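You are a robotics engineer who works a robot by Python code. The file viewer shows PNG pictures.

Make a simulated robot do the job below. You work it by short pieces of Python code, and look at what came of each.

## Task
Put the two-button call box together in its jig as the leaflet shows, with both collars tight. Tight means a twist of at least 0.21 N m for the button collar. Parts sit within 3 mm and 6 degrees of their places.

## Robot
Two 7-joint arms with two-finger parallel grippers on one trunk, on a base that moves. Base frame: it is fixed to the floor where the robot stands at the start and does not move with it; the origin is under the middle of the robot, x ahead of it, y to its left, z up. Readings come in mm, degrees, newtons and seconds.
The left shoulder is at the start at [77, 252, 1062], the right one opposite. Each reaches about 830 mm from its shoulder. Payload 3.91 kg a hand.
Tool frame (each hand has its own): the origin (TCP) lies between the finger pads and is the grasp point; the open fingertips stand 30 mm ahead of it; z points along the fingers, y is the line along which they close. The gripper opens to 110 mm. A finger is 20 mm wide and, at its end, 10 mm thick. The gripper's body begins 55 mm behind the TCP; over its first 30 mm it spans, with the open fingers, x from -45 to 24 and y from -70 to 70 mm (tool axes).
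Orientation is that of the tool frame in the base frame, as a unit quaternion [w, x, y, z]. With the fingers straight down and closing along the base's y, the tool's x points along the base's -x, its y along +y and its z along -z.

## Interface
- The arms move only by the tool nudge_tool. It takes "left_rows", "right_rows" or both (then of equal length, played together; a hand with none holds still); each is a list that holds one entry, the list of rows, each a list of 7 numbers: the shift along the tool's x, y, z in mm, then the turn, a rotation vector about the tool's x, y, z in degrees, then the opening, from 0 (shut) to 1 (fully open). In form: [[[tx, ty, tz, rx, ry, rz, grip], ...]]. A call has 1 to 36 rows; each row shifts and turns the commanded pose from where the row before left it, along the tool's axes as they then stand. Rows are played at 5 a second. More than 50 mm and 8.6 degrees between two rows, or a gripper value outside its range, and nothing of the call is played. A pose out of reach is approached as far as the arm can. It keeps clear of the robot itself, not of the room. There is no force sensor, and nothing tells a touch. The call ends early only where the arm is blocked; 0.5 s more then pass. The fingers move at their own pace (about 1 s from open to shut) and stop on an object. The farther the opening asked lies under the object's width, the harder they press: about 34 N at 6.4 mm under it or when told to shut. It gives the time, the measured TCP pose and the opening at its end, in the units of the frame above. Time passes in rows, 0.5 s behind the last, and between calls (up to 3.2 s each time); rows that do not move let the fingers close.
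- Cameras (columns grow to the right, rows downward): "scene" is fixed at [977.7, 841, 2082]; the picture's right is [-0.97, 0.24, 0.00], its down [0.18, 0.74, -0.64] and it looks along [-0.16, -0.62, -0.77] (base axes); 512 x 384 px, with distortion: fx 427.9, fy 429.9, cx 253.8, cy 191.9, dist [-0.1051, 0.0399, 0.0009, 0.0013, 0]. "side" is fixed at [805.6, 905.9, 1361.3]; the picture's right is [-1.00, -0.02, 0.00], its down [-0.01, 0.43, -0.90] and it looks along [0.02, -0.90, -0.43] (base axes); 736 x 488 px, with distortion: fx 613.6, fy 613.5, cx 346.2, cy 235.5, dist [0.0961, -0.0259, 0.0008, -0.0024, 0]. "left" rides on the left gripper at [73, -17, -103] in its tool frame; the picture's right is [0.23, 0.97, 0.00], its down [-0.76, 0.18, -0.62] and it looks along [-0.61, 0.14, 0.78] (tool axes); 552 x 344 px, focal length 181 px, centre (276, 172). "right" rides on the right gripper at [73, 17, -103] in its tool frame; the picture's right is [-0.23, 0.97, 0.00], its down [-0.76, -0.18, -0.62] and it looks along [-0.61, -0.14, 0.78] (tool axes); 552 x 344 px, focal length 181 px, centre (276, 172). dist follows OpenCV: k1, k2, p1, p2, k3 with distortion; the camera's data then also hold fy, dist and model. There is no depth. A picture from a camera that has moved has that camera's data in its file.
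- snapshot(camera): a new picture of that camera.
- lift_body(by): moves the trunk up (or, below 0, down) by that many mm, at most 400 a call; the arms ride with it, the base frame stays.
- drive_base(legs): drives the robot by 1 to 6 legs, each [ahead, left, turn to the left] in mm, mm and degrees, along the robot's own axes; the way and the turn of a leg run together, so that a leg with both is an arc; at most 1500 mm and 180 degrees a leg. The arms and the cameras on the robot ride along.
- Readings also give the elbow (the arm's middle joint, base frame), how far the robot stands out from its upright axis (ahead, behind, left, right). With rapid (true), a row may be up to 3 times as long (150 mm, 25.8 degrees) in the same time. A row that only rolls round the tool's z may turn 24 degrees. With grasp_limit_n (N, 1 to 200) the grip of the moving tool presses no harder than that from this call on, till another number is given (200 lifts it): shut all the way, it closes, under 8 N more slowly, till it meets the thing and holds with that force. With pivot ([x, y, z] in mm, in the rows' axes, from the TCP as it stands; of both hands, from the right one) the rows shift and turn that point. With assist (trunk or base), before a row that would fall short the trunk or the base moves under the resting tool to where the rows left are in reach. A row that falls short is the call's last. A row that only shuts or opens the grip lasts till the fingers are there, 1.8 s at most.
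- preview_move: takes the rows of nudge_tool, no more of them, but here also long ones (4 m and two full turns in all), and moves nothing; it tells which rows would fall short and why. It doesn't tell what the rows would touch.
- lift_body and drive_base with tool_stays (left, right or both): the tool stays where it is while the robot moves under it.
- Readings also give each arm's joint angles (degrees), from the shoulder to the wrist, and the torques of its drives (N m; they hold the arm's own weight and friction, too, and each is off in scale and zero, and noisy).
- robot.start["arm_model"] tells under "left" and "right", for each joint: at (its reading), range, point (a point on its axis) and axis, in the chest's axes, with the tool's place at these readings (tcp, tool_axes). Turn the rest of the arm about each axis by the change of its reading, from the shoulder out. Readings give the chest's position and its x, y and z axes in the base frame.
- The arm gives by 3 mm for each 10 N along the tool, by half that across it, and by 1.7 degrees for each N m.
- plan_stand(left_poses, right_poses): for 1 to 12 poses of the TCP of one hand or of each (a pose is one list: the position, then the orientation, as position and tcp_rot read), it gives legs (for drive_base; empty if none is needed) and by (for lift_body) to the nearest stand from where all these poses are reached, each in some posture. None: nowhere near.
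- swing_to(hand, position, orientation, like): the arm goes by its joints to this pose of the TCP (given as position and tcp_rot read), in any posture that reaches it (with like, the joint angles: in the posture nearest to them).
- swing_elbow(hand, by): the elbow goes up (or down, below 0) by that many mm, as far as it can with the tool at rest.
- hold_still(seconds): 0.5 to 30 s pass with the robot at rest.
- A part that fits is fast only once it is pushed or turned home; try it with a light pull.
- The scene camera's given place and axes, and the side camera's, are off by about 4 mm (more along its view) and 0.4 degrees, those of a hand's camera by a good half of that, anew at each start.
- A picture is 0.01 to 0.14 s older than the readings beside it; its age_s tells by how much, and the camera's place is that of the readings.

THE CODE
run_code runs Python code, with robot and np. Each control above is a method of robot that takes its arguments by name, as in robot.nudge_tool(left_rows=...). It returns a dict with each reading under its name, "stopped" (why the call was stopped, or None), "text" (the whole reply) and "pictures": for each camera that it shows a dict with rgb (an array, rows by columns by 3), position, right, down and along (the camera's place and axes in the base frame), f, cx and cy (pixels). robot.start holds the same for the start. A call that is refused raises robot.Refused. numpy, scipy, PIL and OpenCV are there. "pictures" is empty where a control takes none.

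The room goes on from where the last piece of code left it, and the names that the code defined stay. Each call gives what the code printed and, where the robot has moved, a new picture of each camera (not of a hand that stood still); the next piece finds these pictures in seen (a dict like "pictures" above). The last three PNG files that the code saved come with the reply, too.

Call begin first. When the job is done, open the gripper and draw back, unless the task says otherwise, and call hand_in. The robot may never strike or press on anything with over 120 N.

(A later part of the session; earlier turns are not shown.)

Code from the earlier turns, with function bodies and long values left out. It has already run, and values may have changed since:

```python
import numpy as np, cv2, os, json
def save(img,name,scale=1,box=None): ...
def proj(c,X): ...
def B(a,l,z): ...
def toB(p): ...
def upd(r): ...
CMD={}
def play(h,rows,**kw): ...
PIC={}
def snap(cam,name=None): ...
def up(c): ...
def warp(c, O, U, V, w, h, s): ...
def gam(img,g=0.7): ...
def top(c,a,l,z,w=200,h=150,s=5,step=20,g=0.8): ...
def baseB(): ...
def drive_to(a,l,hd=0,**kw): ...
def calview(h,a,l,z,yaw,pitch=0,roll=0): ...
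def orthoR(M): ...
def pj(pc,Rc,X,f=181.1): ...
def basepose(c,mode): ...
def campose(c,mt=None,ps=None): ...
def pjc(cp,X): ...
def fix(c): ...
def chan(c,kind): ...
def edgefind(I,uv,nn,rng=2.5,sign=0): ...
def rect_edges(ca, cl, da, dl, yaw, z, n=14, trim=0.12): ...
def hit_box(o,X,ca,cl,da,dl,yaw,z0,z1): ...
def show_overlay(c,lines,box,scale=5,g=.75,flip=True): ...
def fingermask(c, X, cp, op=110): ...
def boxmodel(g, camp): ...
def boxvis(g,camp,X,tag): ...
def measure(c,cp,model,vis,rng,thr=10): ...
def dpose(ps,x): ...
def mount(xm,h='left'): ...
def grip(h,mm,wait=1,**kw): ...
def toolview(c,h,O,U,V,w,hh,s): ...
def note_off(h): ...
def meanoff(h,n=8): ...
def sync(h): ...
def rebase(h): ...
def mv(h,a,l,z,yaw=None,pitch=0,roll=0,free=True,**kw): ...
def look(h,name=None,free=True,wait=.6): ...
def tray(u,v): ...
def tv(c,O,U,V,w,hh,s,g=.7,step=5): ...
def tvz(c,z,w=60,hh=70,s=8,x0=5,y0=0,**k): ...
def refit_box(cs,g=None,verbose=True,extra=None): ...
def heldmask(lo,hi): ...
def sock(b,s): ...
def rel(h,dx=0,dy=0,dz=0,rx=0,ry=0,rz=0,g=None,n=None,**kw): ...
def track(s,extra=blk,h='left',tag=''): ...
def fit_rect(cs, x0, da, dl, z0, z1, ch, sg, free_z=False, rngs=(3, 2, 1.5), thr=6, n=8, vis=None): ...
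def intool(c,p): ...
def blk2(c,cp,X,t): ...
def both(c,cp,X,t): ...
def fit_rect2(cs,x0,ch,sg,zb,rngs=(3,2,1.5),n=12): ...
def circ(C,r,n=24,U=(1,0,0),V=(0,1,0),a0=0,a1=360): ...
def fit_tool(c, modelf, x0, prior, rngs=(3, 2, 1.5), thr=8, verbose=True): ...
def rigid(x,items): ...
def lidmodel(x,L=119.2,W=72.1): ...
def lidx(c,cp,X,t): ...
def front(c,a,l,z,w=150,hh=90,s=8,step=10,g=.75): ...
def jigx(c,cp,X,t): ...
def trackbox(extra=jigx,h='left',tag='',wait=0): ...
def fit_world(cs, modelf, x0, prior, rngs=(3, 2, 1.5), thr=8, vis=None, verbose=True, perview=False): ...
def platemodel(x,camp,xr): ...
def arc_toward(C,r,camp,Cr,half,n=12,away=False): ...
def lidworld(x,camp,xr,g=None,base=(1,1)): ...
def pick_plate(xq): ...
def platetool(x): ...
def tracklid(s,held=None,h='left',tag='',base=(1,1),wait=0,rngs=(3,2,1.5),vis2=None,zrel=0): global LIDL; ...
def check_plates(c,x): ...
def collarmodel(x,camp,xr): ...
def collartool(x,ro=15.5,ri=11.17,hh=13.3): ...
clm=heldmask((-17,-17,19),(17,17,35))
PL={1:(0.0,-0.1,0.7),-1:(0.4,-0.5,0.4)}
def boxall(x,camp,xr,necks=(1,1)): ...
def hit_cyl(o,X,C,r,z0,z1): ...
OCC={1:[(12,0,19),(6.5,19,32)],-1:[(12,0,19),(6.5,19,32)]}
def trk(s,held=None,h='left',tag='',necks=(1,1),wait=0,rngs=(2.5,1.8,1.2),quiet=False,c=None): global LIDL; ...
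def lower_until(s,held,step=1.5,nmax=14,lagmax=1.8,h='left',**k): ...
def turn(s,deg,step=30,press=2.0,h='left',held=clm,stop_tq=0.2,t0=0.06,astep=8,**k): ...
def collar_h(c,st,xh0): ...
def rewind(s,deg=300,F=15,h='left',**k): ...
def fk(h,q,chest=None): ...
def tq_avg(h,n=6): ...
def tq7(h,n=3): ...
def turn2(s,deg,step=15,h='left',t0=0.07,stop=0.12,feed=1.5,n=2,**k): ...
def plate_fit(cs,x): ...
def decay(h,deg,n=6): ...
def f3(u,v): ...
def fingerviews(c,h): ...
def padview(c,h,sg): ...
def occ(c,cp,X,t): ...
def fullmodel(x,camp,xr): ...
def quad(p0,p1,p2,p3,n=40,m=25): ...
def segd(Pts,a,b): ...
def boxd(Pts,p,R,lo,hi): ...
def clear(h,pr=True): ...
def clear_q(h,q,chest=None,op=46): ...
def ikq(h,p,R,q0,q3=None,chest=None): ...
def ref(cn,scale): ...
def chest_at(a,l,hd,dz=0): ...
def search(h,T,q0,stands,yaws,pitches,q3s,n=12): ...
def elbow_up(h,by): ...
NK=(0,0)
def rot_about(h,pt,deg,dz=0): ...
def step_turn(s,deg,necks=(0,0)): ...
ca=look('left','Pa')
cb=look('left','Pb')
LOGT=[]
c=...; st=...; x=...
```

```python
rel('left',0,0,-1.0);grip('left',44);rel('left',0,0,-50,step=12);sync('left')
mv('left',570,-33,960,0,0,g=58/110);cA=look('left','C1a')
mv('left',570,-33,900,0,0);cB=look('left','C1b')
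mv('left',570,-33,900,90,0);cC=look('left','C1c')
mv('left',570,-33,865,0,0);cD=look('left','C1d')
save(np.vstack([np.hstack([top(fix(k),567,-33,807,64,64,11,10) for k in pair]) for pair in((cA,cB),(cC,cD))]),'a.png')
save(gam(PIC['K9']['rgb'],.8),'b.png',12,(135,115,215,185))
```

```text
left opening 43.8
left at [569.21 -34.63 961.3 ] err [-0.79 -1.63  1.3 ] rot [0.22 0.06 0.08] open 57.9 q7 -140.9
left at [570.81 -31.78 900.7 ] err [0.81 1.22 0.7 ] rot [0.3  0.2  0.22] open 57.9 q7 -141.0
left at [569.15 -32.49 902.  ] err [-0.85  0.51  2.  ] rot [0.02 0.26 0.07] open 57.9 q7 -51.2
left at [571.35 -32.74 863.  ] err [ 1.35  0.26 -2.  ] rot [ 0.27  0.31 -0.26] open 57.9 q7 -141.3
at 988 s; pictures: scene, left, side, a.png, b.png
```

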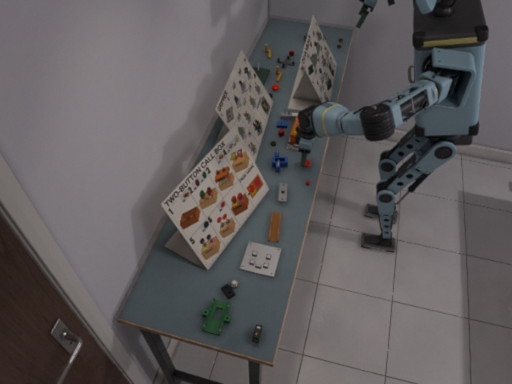

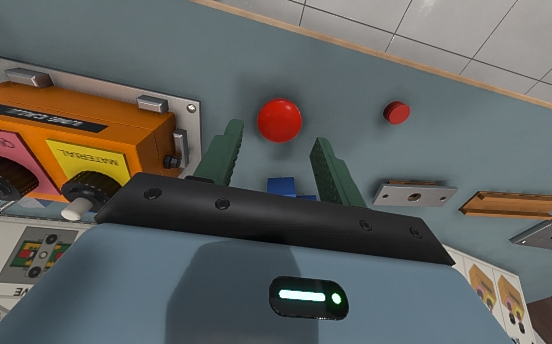

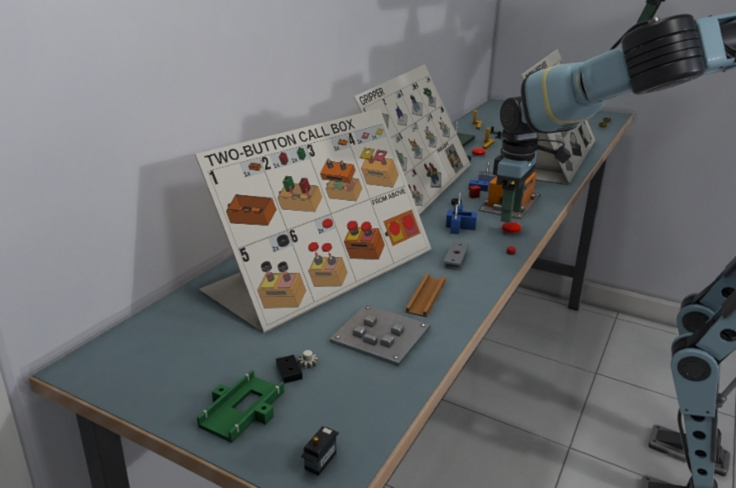

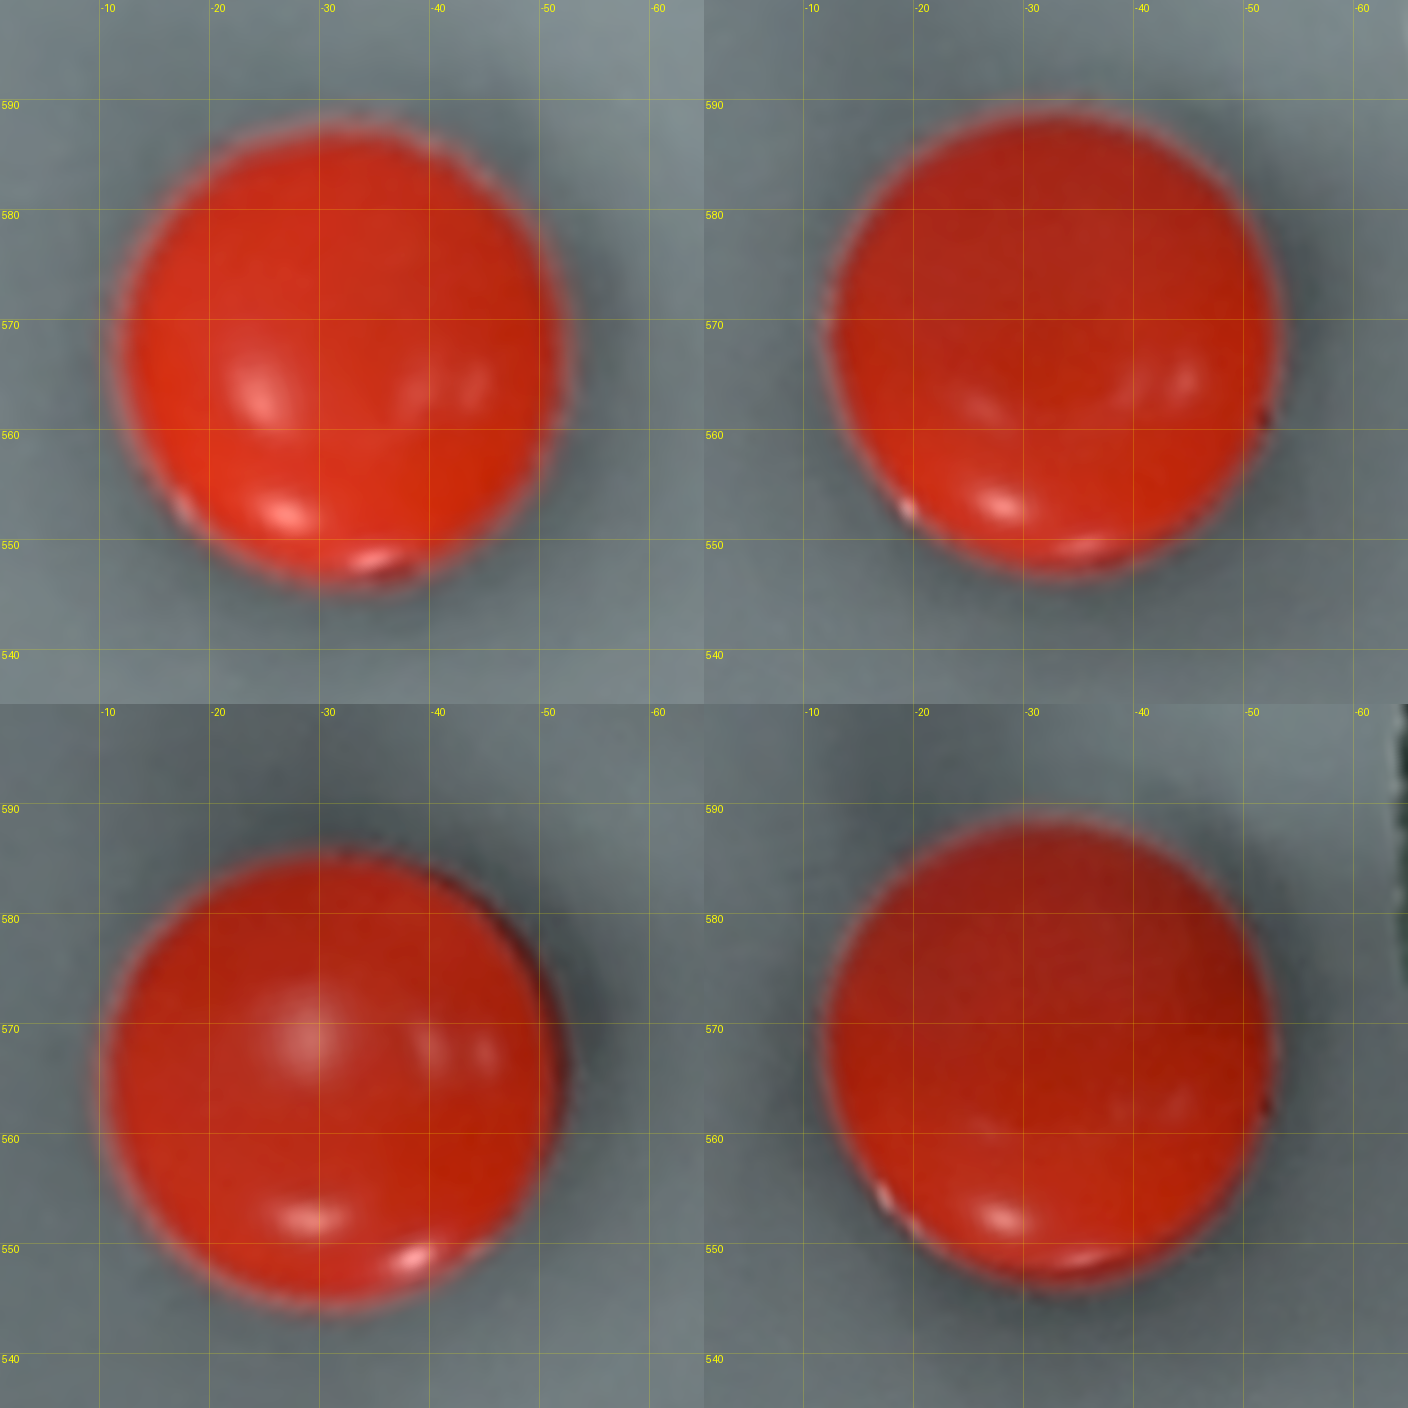

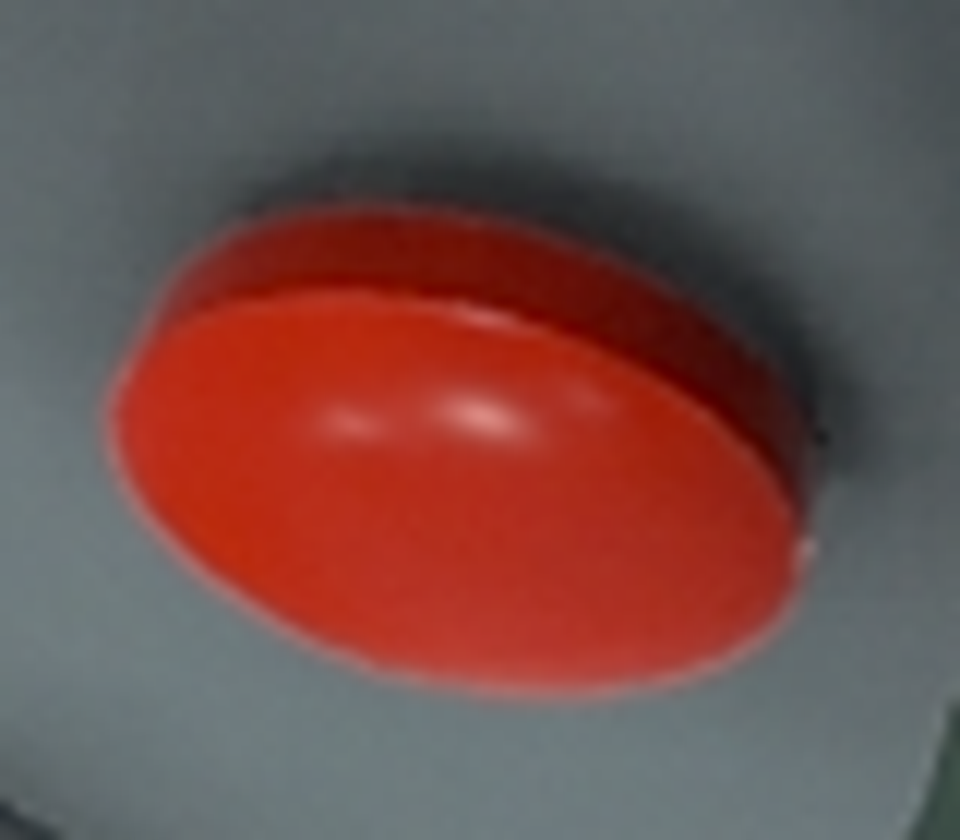

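```python
def capprof(r,hd,hr,r0):
    t=np.radians(np.arange(-30,90,4.));return np.concatenate([[r0,r0],r*np.cos(t)]),np.concatenate([[-hr,0],hd*np.sin(t)])
def capsil(C,prof,profr,Cr,camp,n=48):
    ph=np.radians(np.arange(n)*360/n);N=np.stack([np.cos(ph),np.sin(ph),0*ph],1)
    rr,zz=profr;P=Cr+rr[None,:,None]*N[:,None,:]+zz[None,:,None]*np.array([0,0,1.])
    k=(camp[2]-Cr[2])/(camp[2]-P[...,2]);Q=camp+(P-camp)*k[...,None];j=((Q-Cr)*N[:,None,:]).sum(2).argmax(1)
    return C+prof[0][j][:,None]*N+prof[1][j][:,None]*np.array([0,0,1.]),N
def capworld(x,camp,xr):
    X,N=capsil(B(*x[:3]),capprof(*x[3:7]),capprof(*xr[3:7]),B(*xr[:3]),camp)
    return [(X,N,'lum',0,'sil')]
def capworld(x,camp,xr):
    X,N=capsil(B(*x[:3]),capprof(*x[3:7]),capprof(*xr[3:7]),B(*xr[:3]),camp)
    return [(X,N,'G',1,'sil')]
cs=[PIC[k] for k in('C1a','C1b','C1c','C1d','K8','K9','M2')]
x,L=fit_world(cs,capworld,[567,-32.3,807,20,5,7,19.5],np.array([5,5,5,2,3,4,2]),thr=6,rngs=(3,2,1.5,1.2),perview=True)
CAPX=x
def crop(c,L,sc=8,w=40):
    q=np.vstack(L).mean(0).astype(int);return show_overlay(c,L,(q[0]-w,max(0,q[1]-w),q[0]+w,max(0,q[1]-w)+2*w),sc)
save(np.vstack([np.hstack([crop(cs[i],L[i],6) for i in r]) for r in((1,2,3),(4,5,6))]),'a.png')
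s=snap('side');q=proj(s,B(567,-32,807))[0].astype(int);save(gam(s['rgb'],.8),'b.png',20,(q[0]-25,q[1]-18,q[0]+25,q[1]+18))
```

```text
fit [566.49 -32.86 810.29  19.62   4.61   6.45  19.33] n 334 med 0.09 [[-0.2, -0.4, 1.4], [-0.3, 0.6, -0.2], [0.9, -0.1, -1.9], [-0.2, 0.1, 0.3], [0.1, -0.4, -0.1], [0.7, -0.0, 0.3], [-0.2, 0.3, -1.2]]
at 988 s; pictures: a.png, b.png
```

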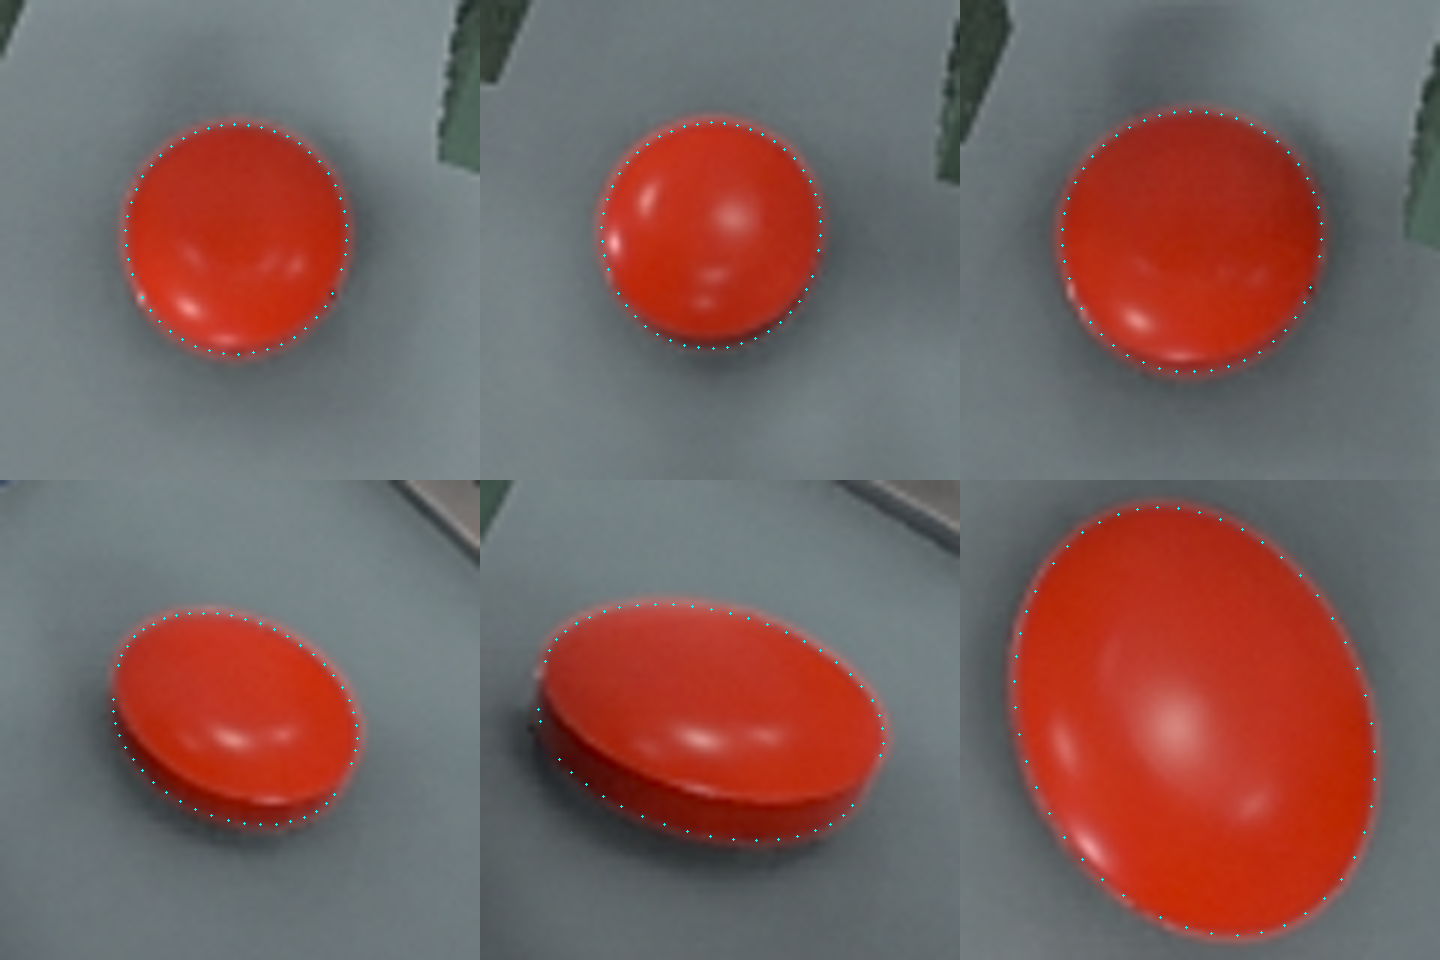

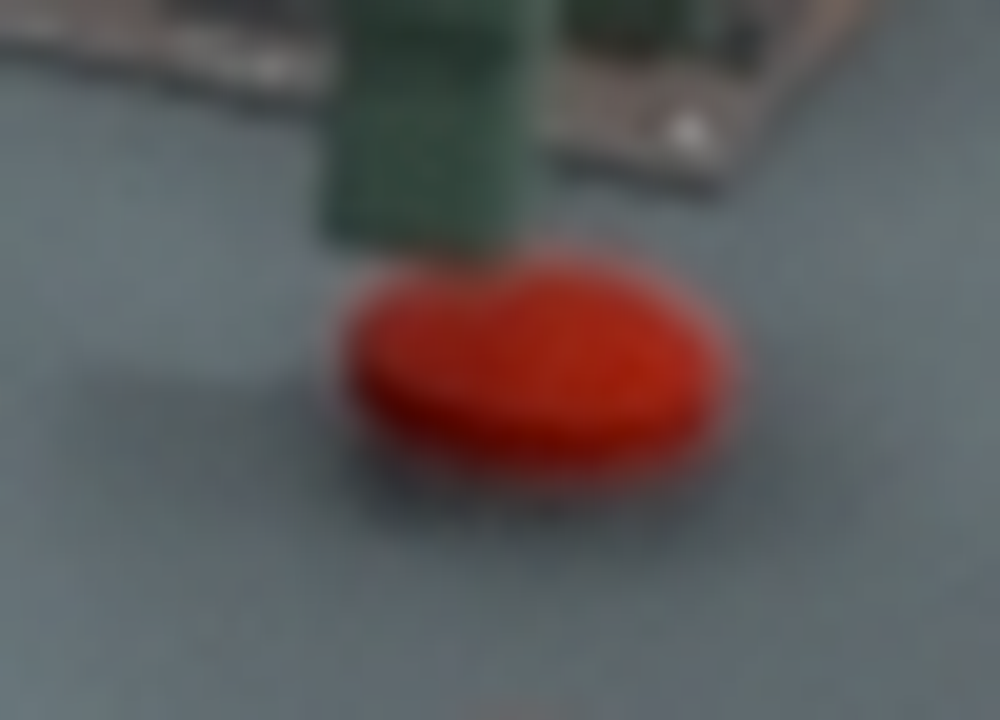

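```python
CAP=CAPX[3:7].copy()
def captoolf(h):
    cam=np.array([73,-17 if h=='left' else 17,-103.])
    def f(x):
        F=np.array([1,-1,-1.])  # flip so that +z is up
        X,N=capsil(np.zeros(3),capprof(*CAP),capprof(*CAP),np.zeros(3),(cam-np.array([0,0,f.z]))*F)
        return rigid(x,[(X*F,N*F,f.ch,f.sg,'sil')])
    f.z=23;f.ch='G';f.sg=1;return f
captool=captoolf('left')
def cap_in_tool(c,x0=(0,0,23,0,0,0),tilt=.01,**k):
    captool.z=x0[2];return fit_tool(c,captool,np.array(x0,float),np.array([3,3,3,tilt,tilt,.01]),thr=6,rngs=(3,2,1.2),**k)
mv('left',566.5,-32.8,845,0,0,step=10);c=look('left');xc,L=cap_in_tool(c,(0,0,34.7,0,0,0))
rel('left',xc[0],xc[1],0);mv('left',*toB(CMD['left'][0])[:2],833.3,0,0,step=6);c=look('left');xc,L=cap_in_tool(c)
rel('left',xc[0]-.1,xc[1]-.1,0);c=look('left','C1e');xc,L=cap_in_tool(c)
grip('left',0,grasp_limit_n=25);upd(robot.hold_still(seconds=.6));c=look('left','C1f',wait=0);xc,L=cap_in_tool(c)
rel('left',0,0,-30,step=10);c2=look('left','C1g');xc,L2=cap_in_tool(c2);print(c2['op'])
save(np.hstack([crop(c,L,9,45),crop(c2,L2,9,45)]),'a.png')
```

```text
left at [565.96 -34.97 845.7 ] err [-0.54 -2.17  0.7 ] rot [0.19 0.17 0.08] open 57.9 q7 -140.6
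in tool [-0.23  0.27 34.37  0.    0.   -0.  ] n 54 med 0.1
left at [565.78 -34.04 832.4 ] err [-0.86 -1.15 -0.9 ] rot [-0.28  0.16 -0.03] open 57.9 q7 -141.1
in tool [-0.33 -0.02 22.78 -0.    0.   -0.  ] n 53 med 0.06
in tool [ 0.67 -0.32 22.68 -0.   -0.   -0.  ] n 54 med 0.07
left opening 39.1
in tool [ 0.45 -0.17 23.   -0.   -0.   -0.  ] n 40 med 0.07
in tool [ 0.84 -0.16 21.91 -0.   -0.   -0.  ] n 39 med 0.1
39.1
at 996 s; pictures: scene, left, side, a.png
```

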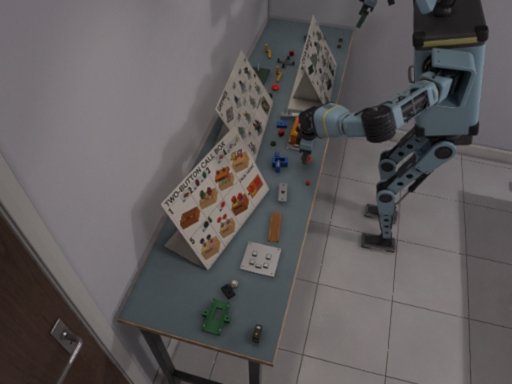

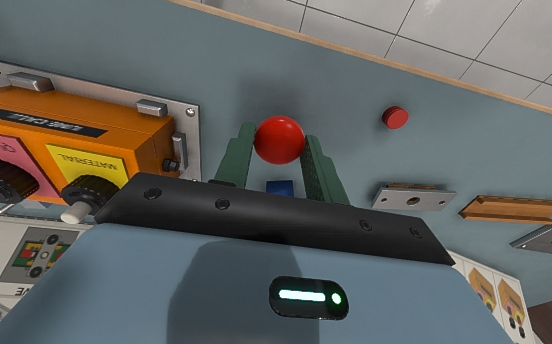

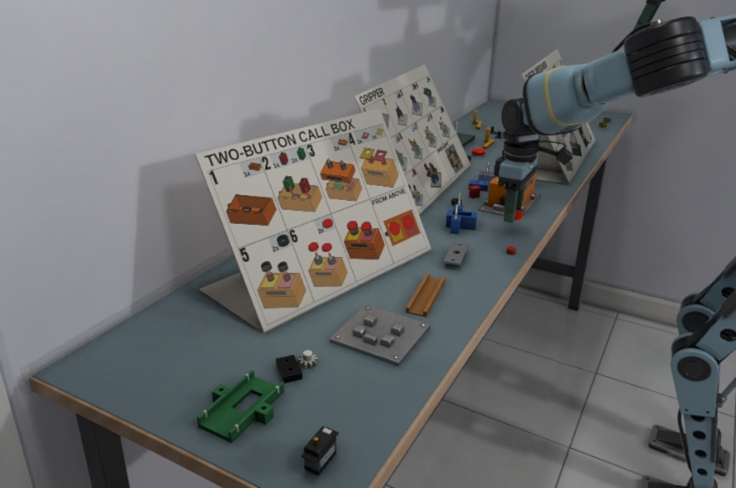

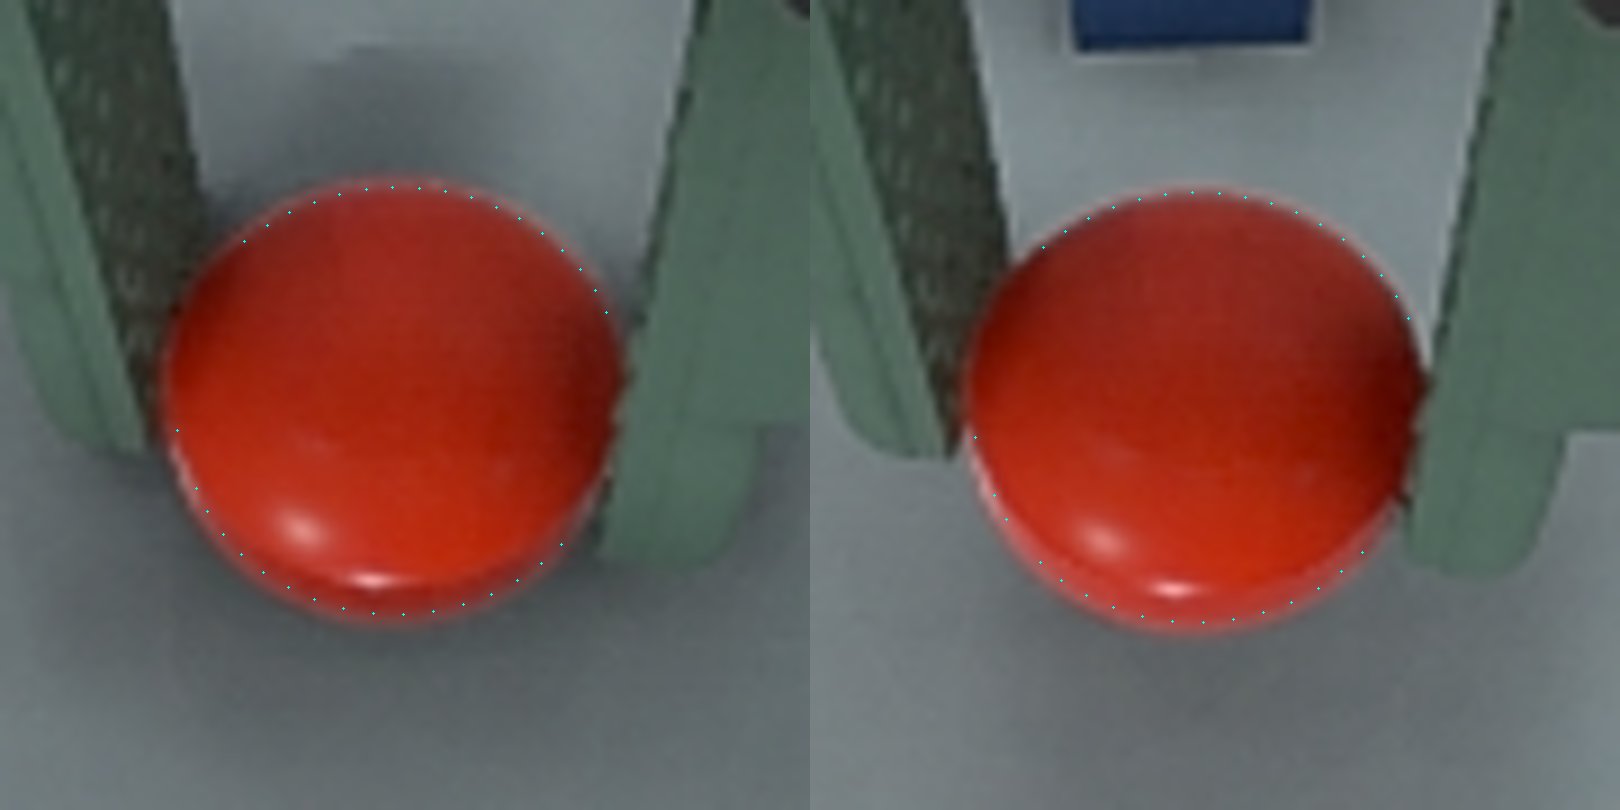

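```python
XC=np.array([.45,-.17,22.9])
mv('left',570,-40,980,0,0);mv('left',600,-110,980,90,0);mv('left',622,-158.3,975,180,0);clear('left')
mv('right',440,-400,1100,10,25);clear('right');mv('right',470,-330,990,15,35);clear('right');mv('right',480,-215,915,15,50);clear('right')
cr=look('right','R1');cl=look('left','R1l')
save(gam(cr['rgb'],.75)[::-1,::-1],'a.png',3)
save(front(cr,622,-170,915,140,130,10),'b.png')
```

```text
left at [570.37 -39.14 979.4 ] err [ 0.37  0.86 -0.6 ] rot [-0.25  0.05 -0.03] open 39.1 q7 -140.7
left at [ 600.72 -109.51  980.2 ] err [0.72 0.49 0.2 ] rot [ 0.06  0.1  -0.09] open 39.1 q7 -43.7
left at [ 620.55 -157.33  975.6 ] err [-1.45  0.97  0.6 ] rot [-0.14  0.08  0.11] open 39.1 q7 49.4
   clear {'c3': ('body', 160), 'c2': ('cam', 172), 'c1': ('cam', 241), 'wall': ('cam', 279), 'rwall': ('fore', 976)} elbow [ 408.   48. 1251.] wrist [ 623. -157. 1166.] q [114.6, 41.5, -112.1, 93.5, -84.2, 73.2, 49.4]
right at [ 439.9  -399.16 1100.1 ] err [-0.1   0.84  0.1 ] rot [-0.16 -0.14 -0.45] open 110.0 q7 -72.7
   clear {'c3': ('fing', 184), 'c2': ('fing', 420), 'c1': ('fing', 554), 'wall': ('fore', 460), 'rwall': ('fore', 435)} elbow [ 473. -698. 1284.] wrist [ 359. -412. 1273.] q [116.9, 12.6, -87.9, 129.2, -103.0, 94.6, -72.7]
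right at [ 469.76 -330.33  989.9 ] err [-0.24 -0.33 -0.1 ] rot [ 0.02 -0.08  0.3 ] open 110.0 q7 -70.7
   clear {'c3': ('fing', 94), 'c2': ('fing', 328), 'c1': ('fing', 462), 'wall': ('fore', 452), 'rwall': ('upper', 481)} elbow [ 481. -633. 1224.] wrist [ 363. -358. 1146.] q [108.0, 1.1, -105.3, 118.9, -129.9, 86.1, -70.7]
right at [ 480.23 -215.28  914.  ] err [ 0.23 -0.28 -1.  ] rot [-0.33  0.16 -0.29] open 110.0 q7 -70.1
   clear {'c3': ('fing', 113), 'c2': ('fing', 282), 'c1': ('fing', 346), 'wall': ('fing', 478), 'rwall': ('upper', 481)} elbow [ 442. -527. 1134.] wrist [ 338. -252. 1038.] q [91.8, -18.0, -112.5, 92.7, -153.6, 87.9, -70.1]
at 1009 s; pictures: scene, right, left, side, a.png, b.png
```

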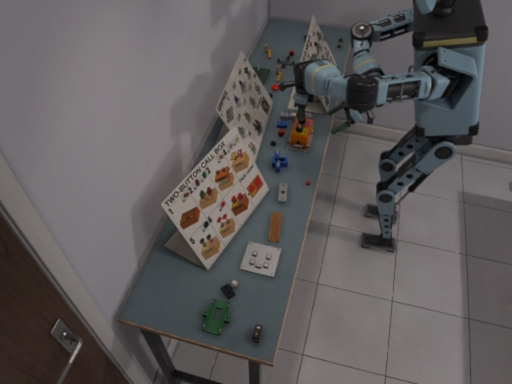

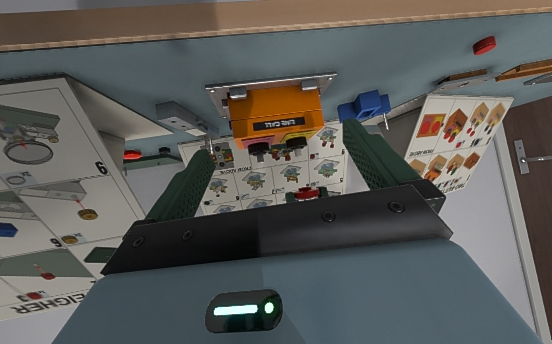

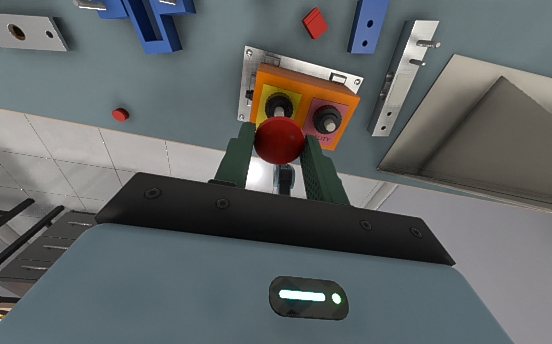

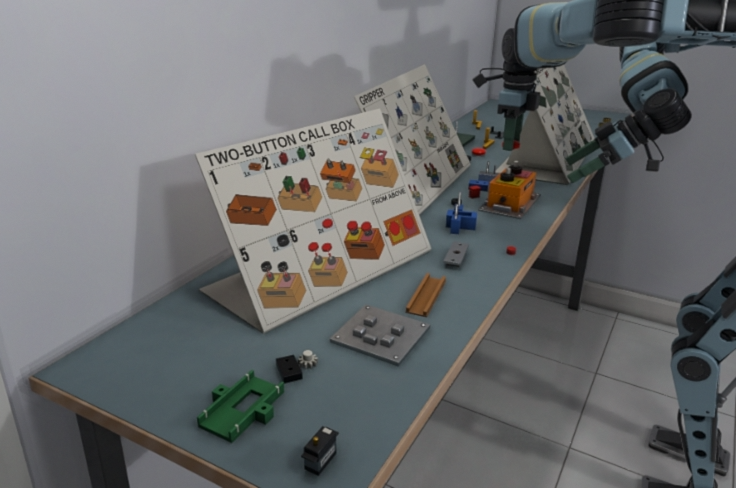

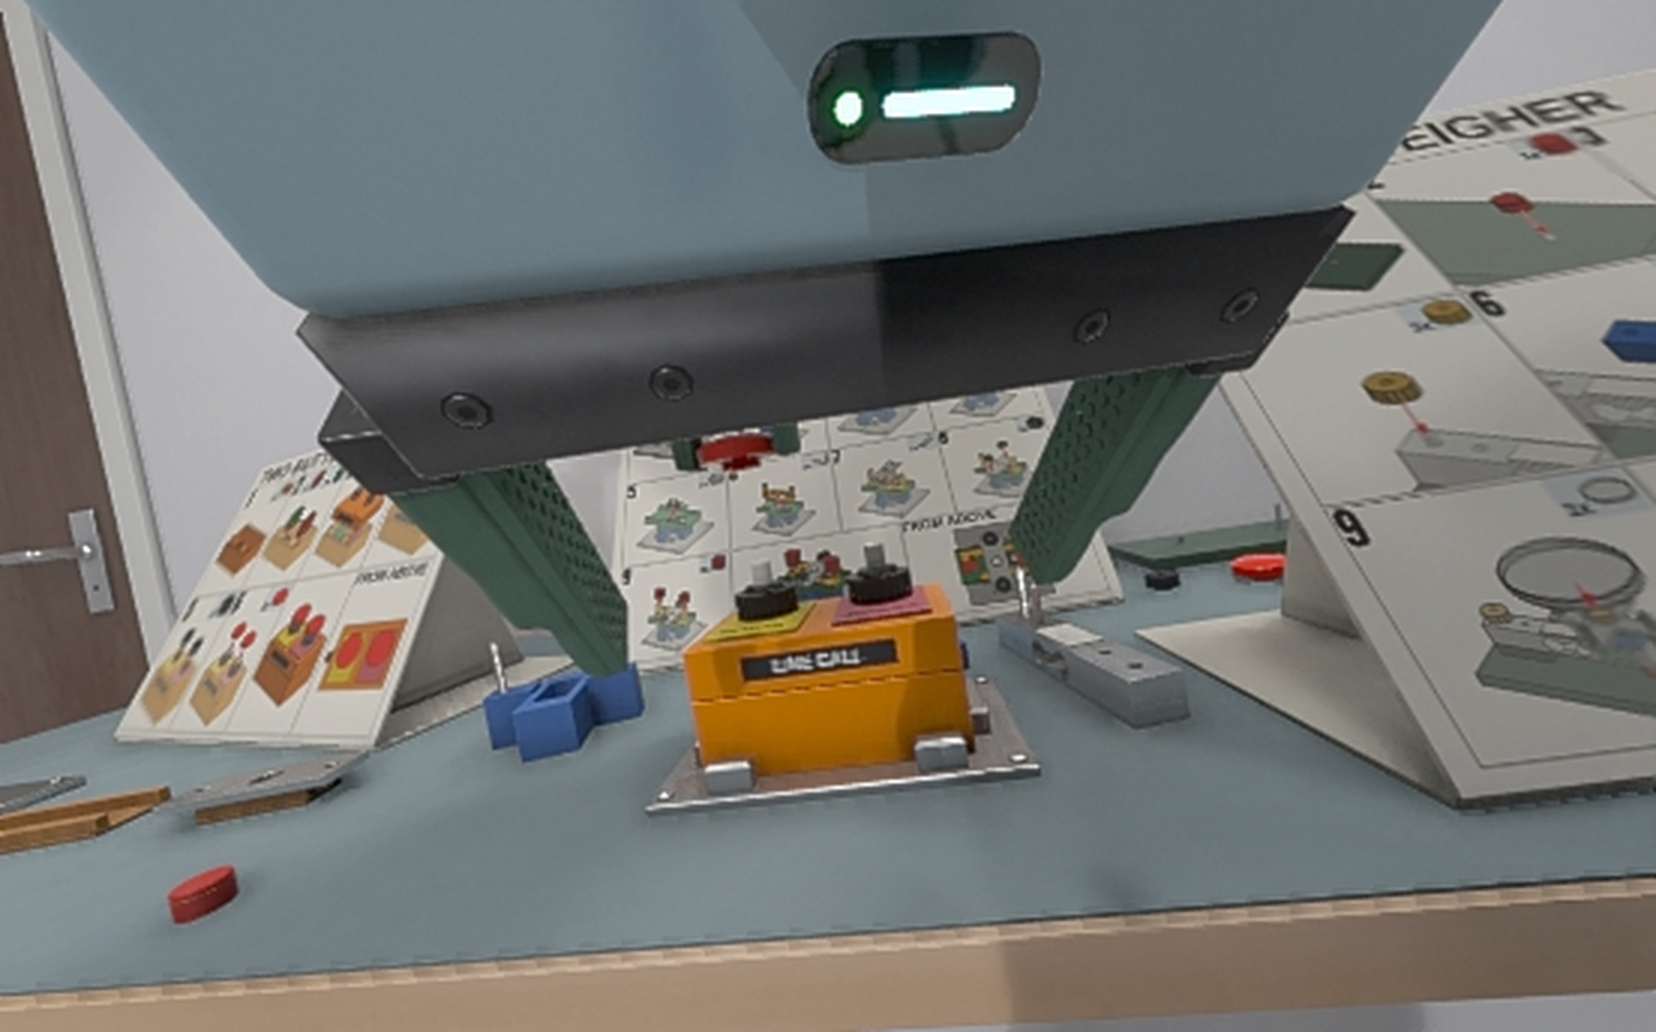

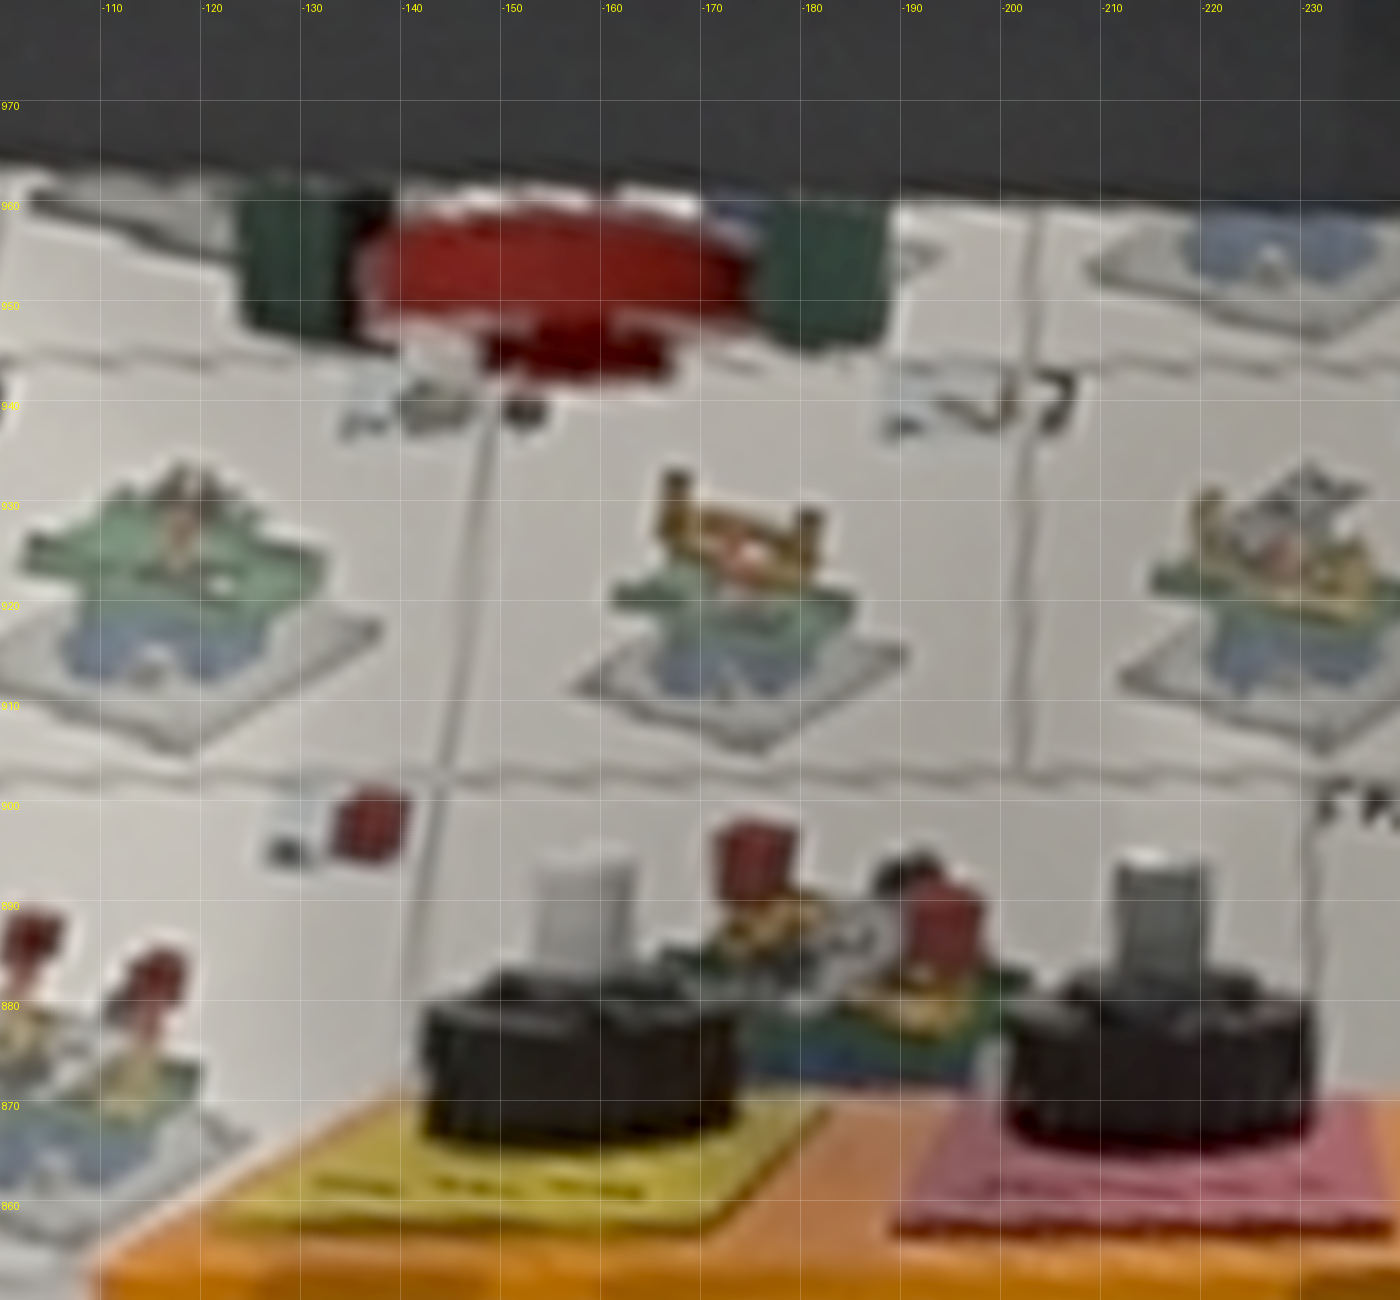

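```python
cpm=heldmask((-21,-21,17),(21,21,35));NK=(0,0)
mv('left',622,-158.3,945,180,0,step=15)
c,x,st=trk(1,cpm,necks=NK,wait=.6)
rel('left',st[0]-XC[0],st[1]-XC[1],st[2]-69,step=7)
c,x,st=trk(1,cpm,necks=NK,wait=.6);L1=LIDL;c1=c
rel('left',0,0,0,rz=60,astep=20);c,x,st=trk(1,cpm,necks=NK,wait=.6);L2=LIDL;c2=c
rel('left',0,0,0,rz=-30,astep=20);c,x,st=trk(1,cpm,necks=NK,wait=.6)
rel('left',0,0,0,rz=-30,astep=20);c,x,st=trk(1,cpm,necks=NK,wait=.6)
xc,L=cap_in_tool(c)
save(np.hstack([show_overlay(c1,L1,(210,50,380,190),5),show_overlay(c2,L2,(210,40,380,180),5)]),'a.png')
cr=look('right','R2');save(front(cr,622,-175,895,110,70,13),'b.png')
```

```text
left at [ 621.46 -158.54  946.1 ] err [-0.54 -0.24  1.1 ] rot [-0.25  0.05 -0.03] open 39.1 q7 49.5
 cz 945.1 mz 946.4 yaw 180 neck [ 0.44  0.53 81.76] box yaw -0.2 plates -1.7 0.6 n 113 tq [18.4, 11.39, 0.05, -0.01] op 39.1
 cz 932.3 mz 932.7 yaw 180 neck [ 0.3  -0.06 68.68] box yaw -0.4 plates -1.4 -1.7 n 101 tq [18.21, 10.99, 0.05, 0.08] op 39.1
 cz 932.3 mz 932.9 yaw 120 neck [-0.28  0.24 69.48] box yaw -0.6 plates -1.2 0.8 n 136 tq [18.05, 10.43, -0.04, 0.13] op 39.1
 cz 932.3 mz 931.8 yaw 150 neck [-0.34  0.22 68.86] box yaw -0.4 plates -1.4 -0.7 n 126 tq [17.38, 10.63, 0.0, -0.06] op 39.1
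 cz 932.3 mz 932.0 yaw 180 neck [ 0.05  0.08 68.51] box yaw -0.4 plates -0.9 -1.6 n 103 tq [18.07, 10.8, 0.02, 0.09] op 39.1
in tool [-0.03  0.15 22.96 -0.    0.   -0.  ] n 36 med 0.09
at 1017 s; pictures: scene, left, side, a.png, b.png
```

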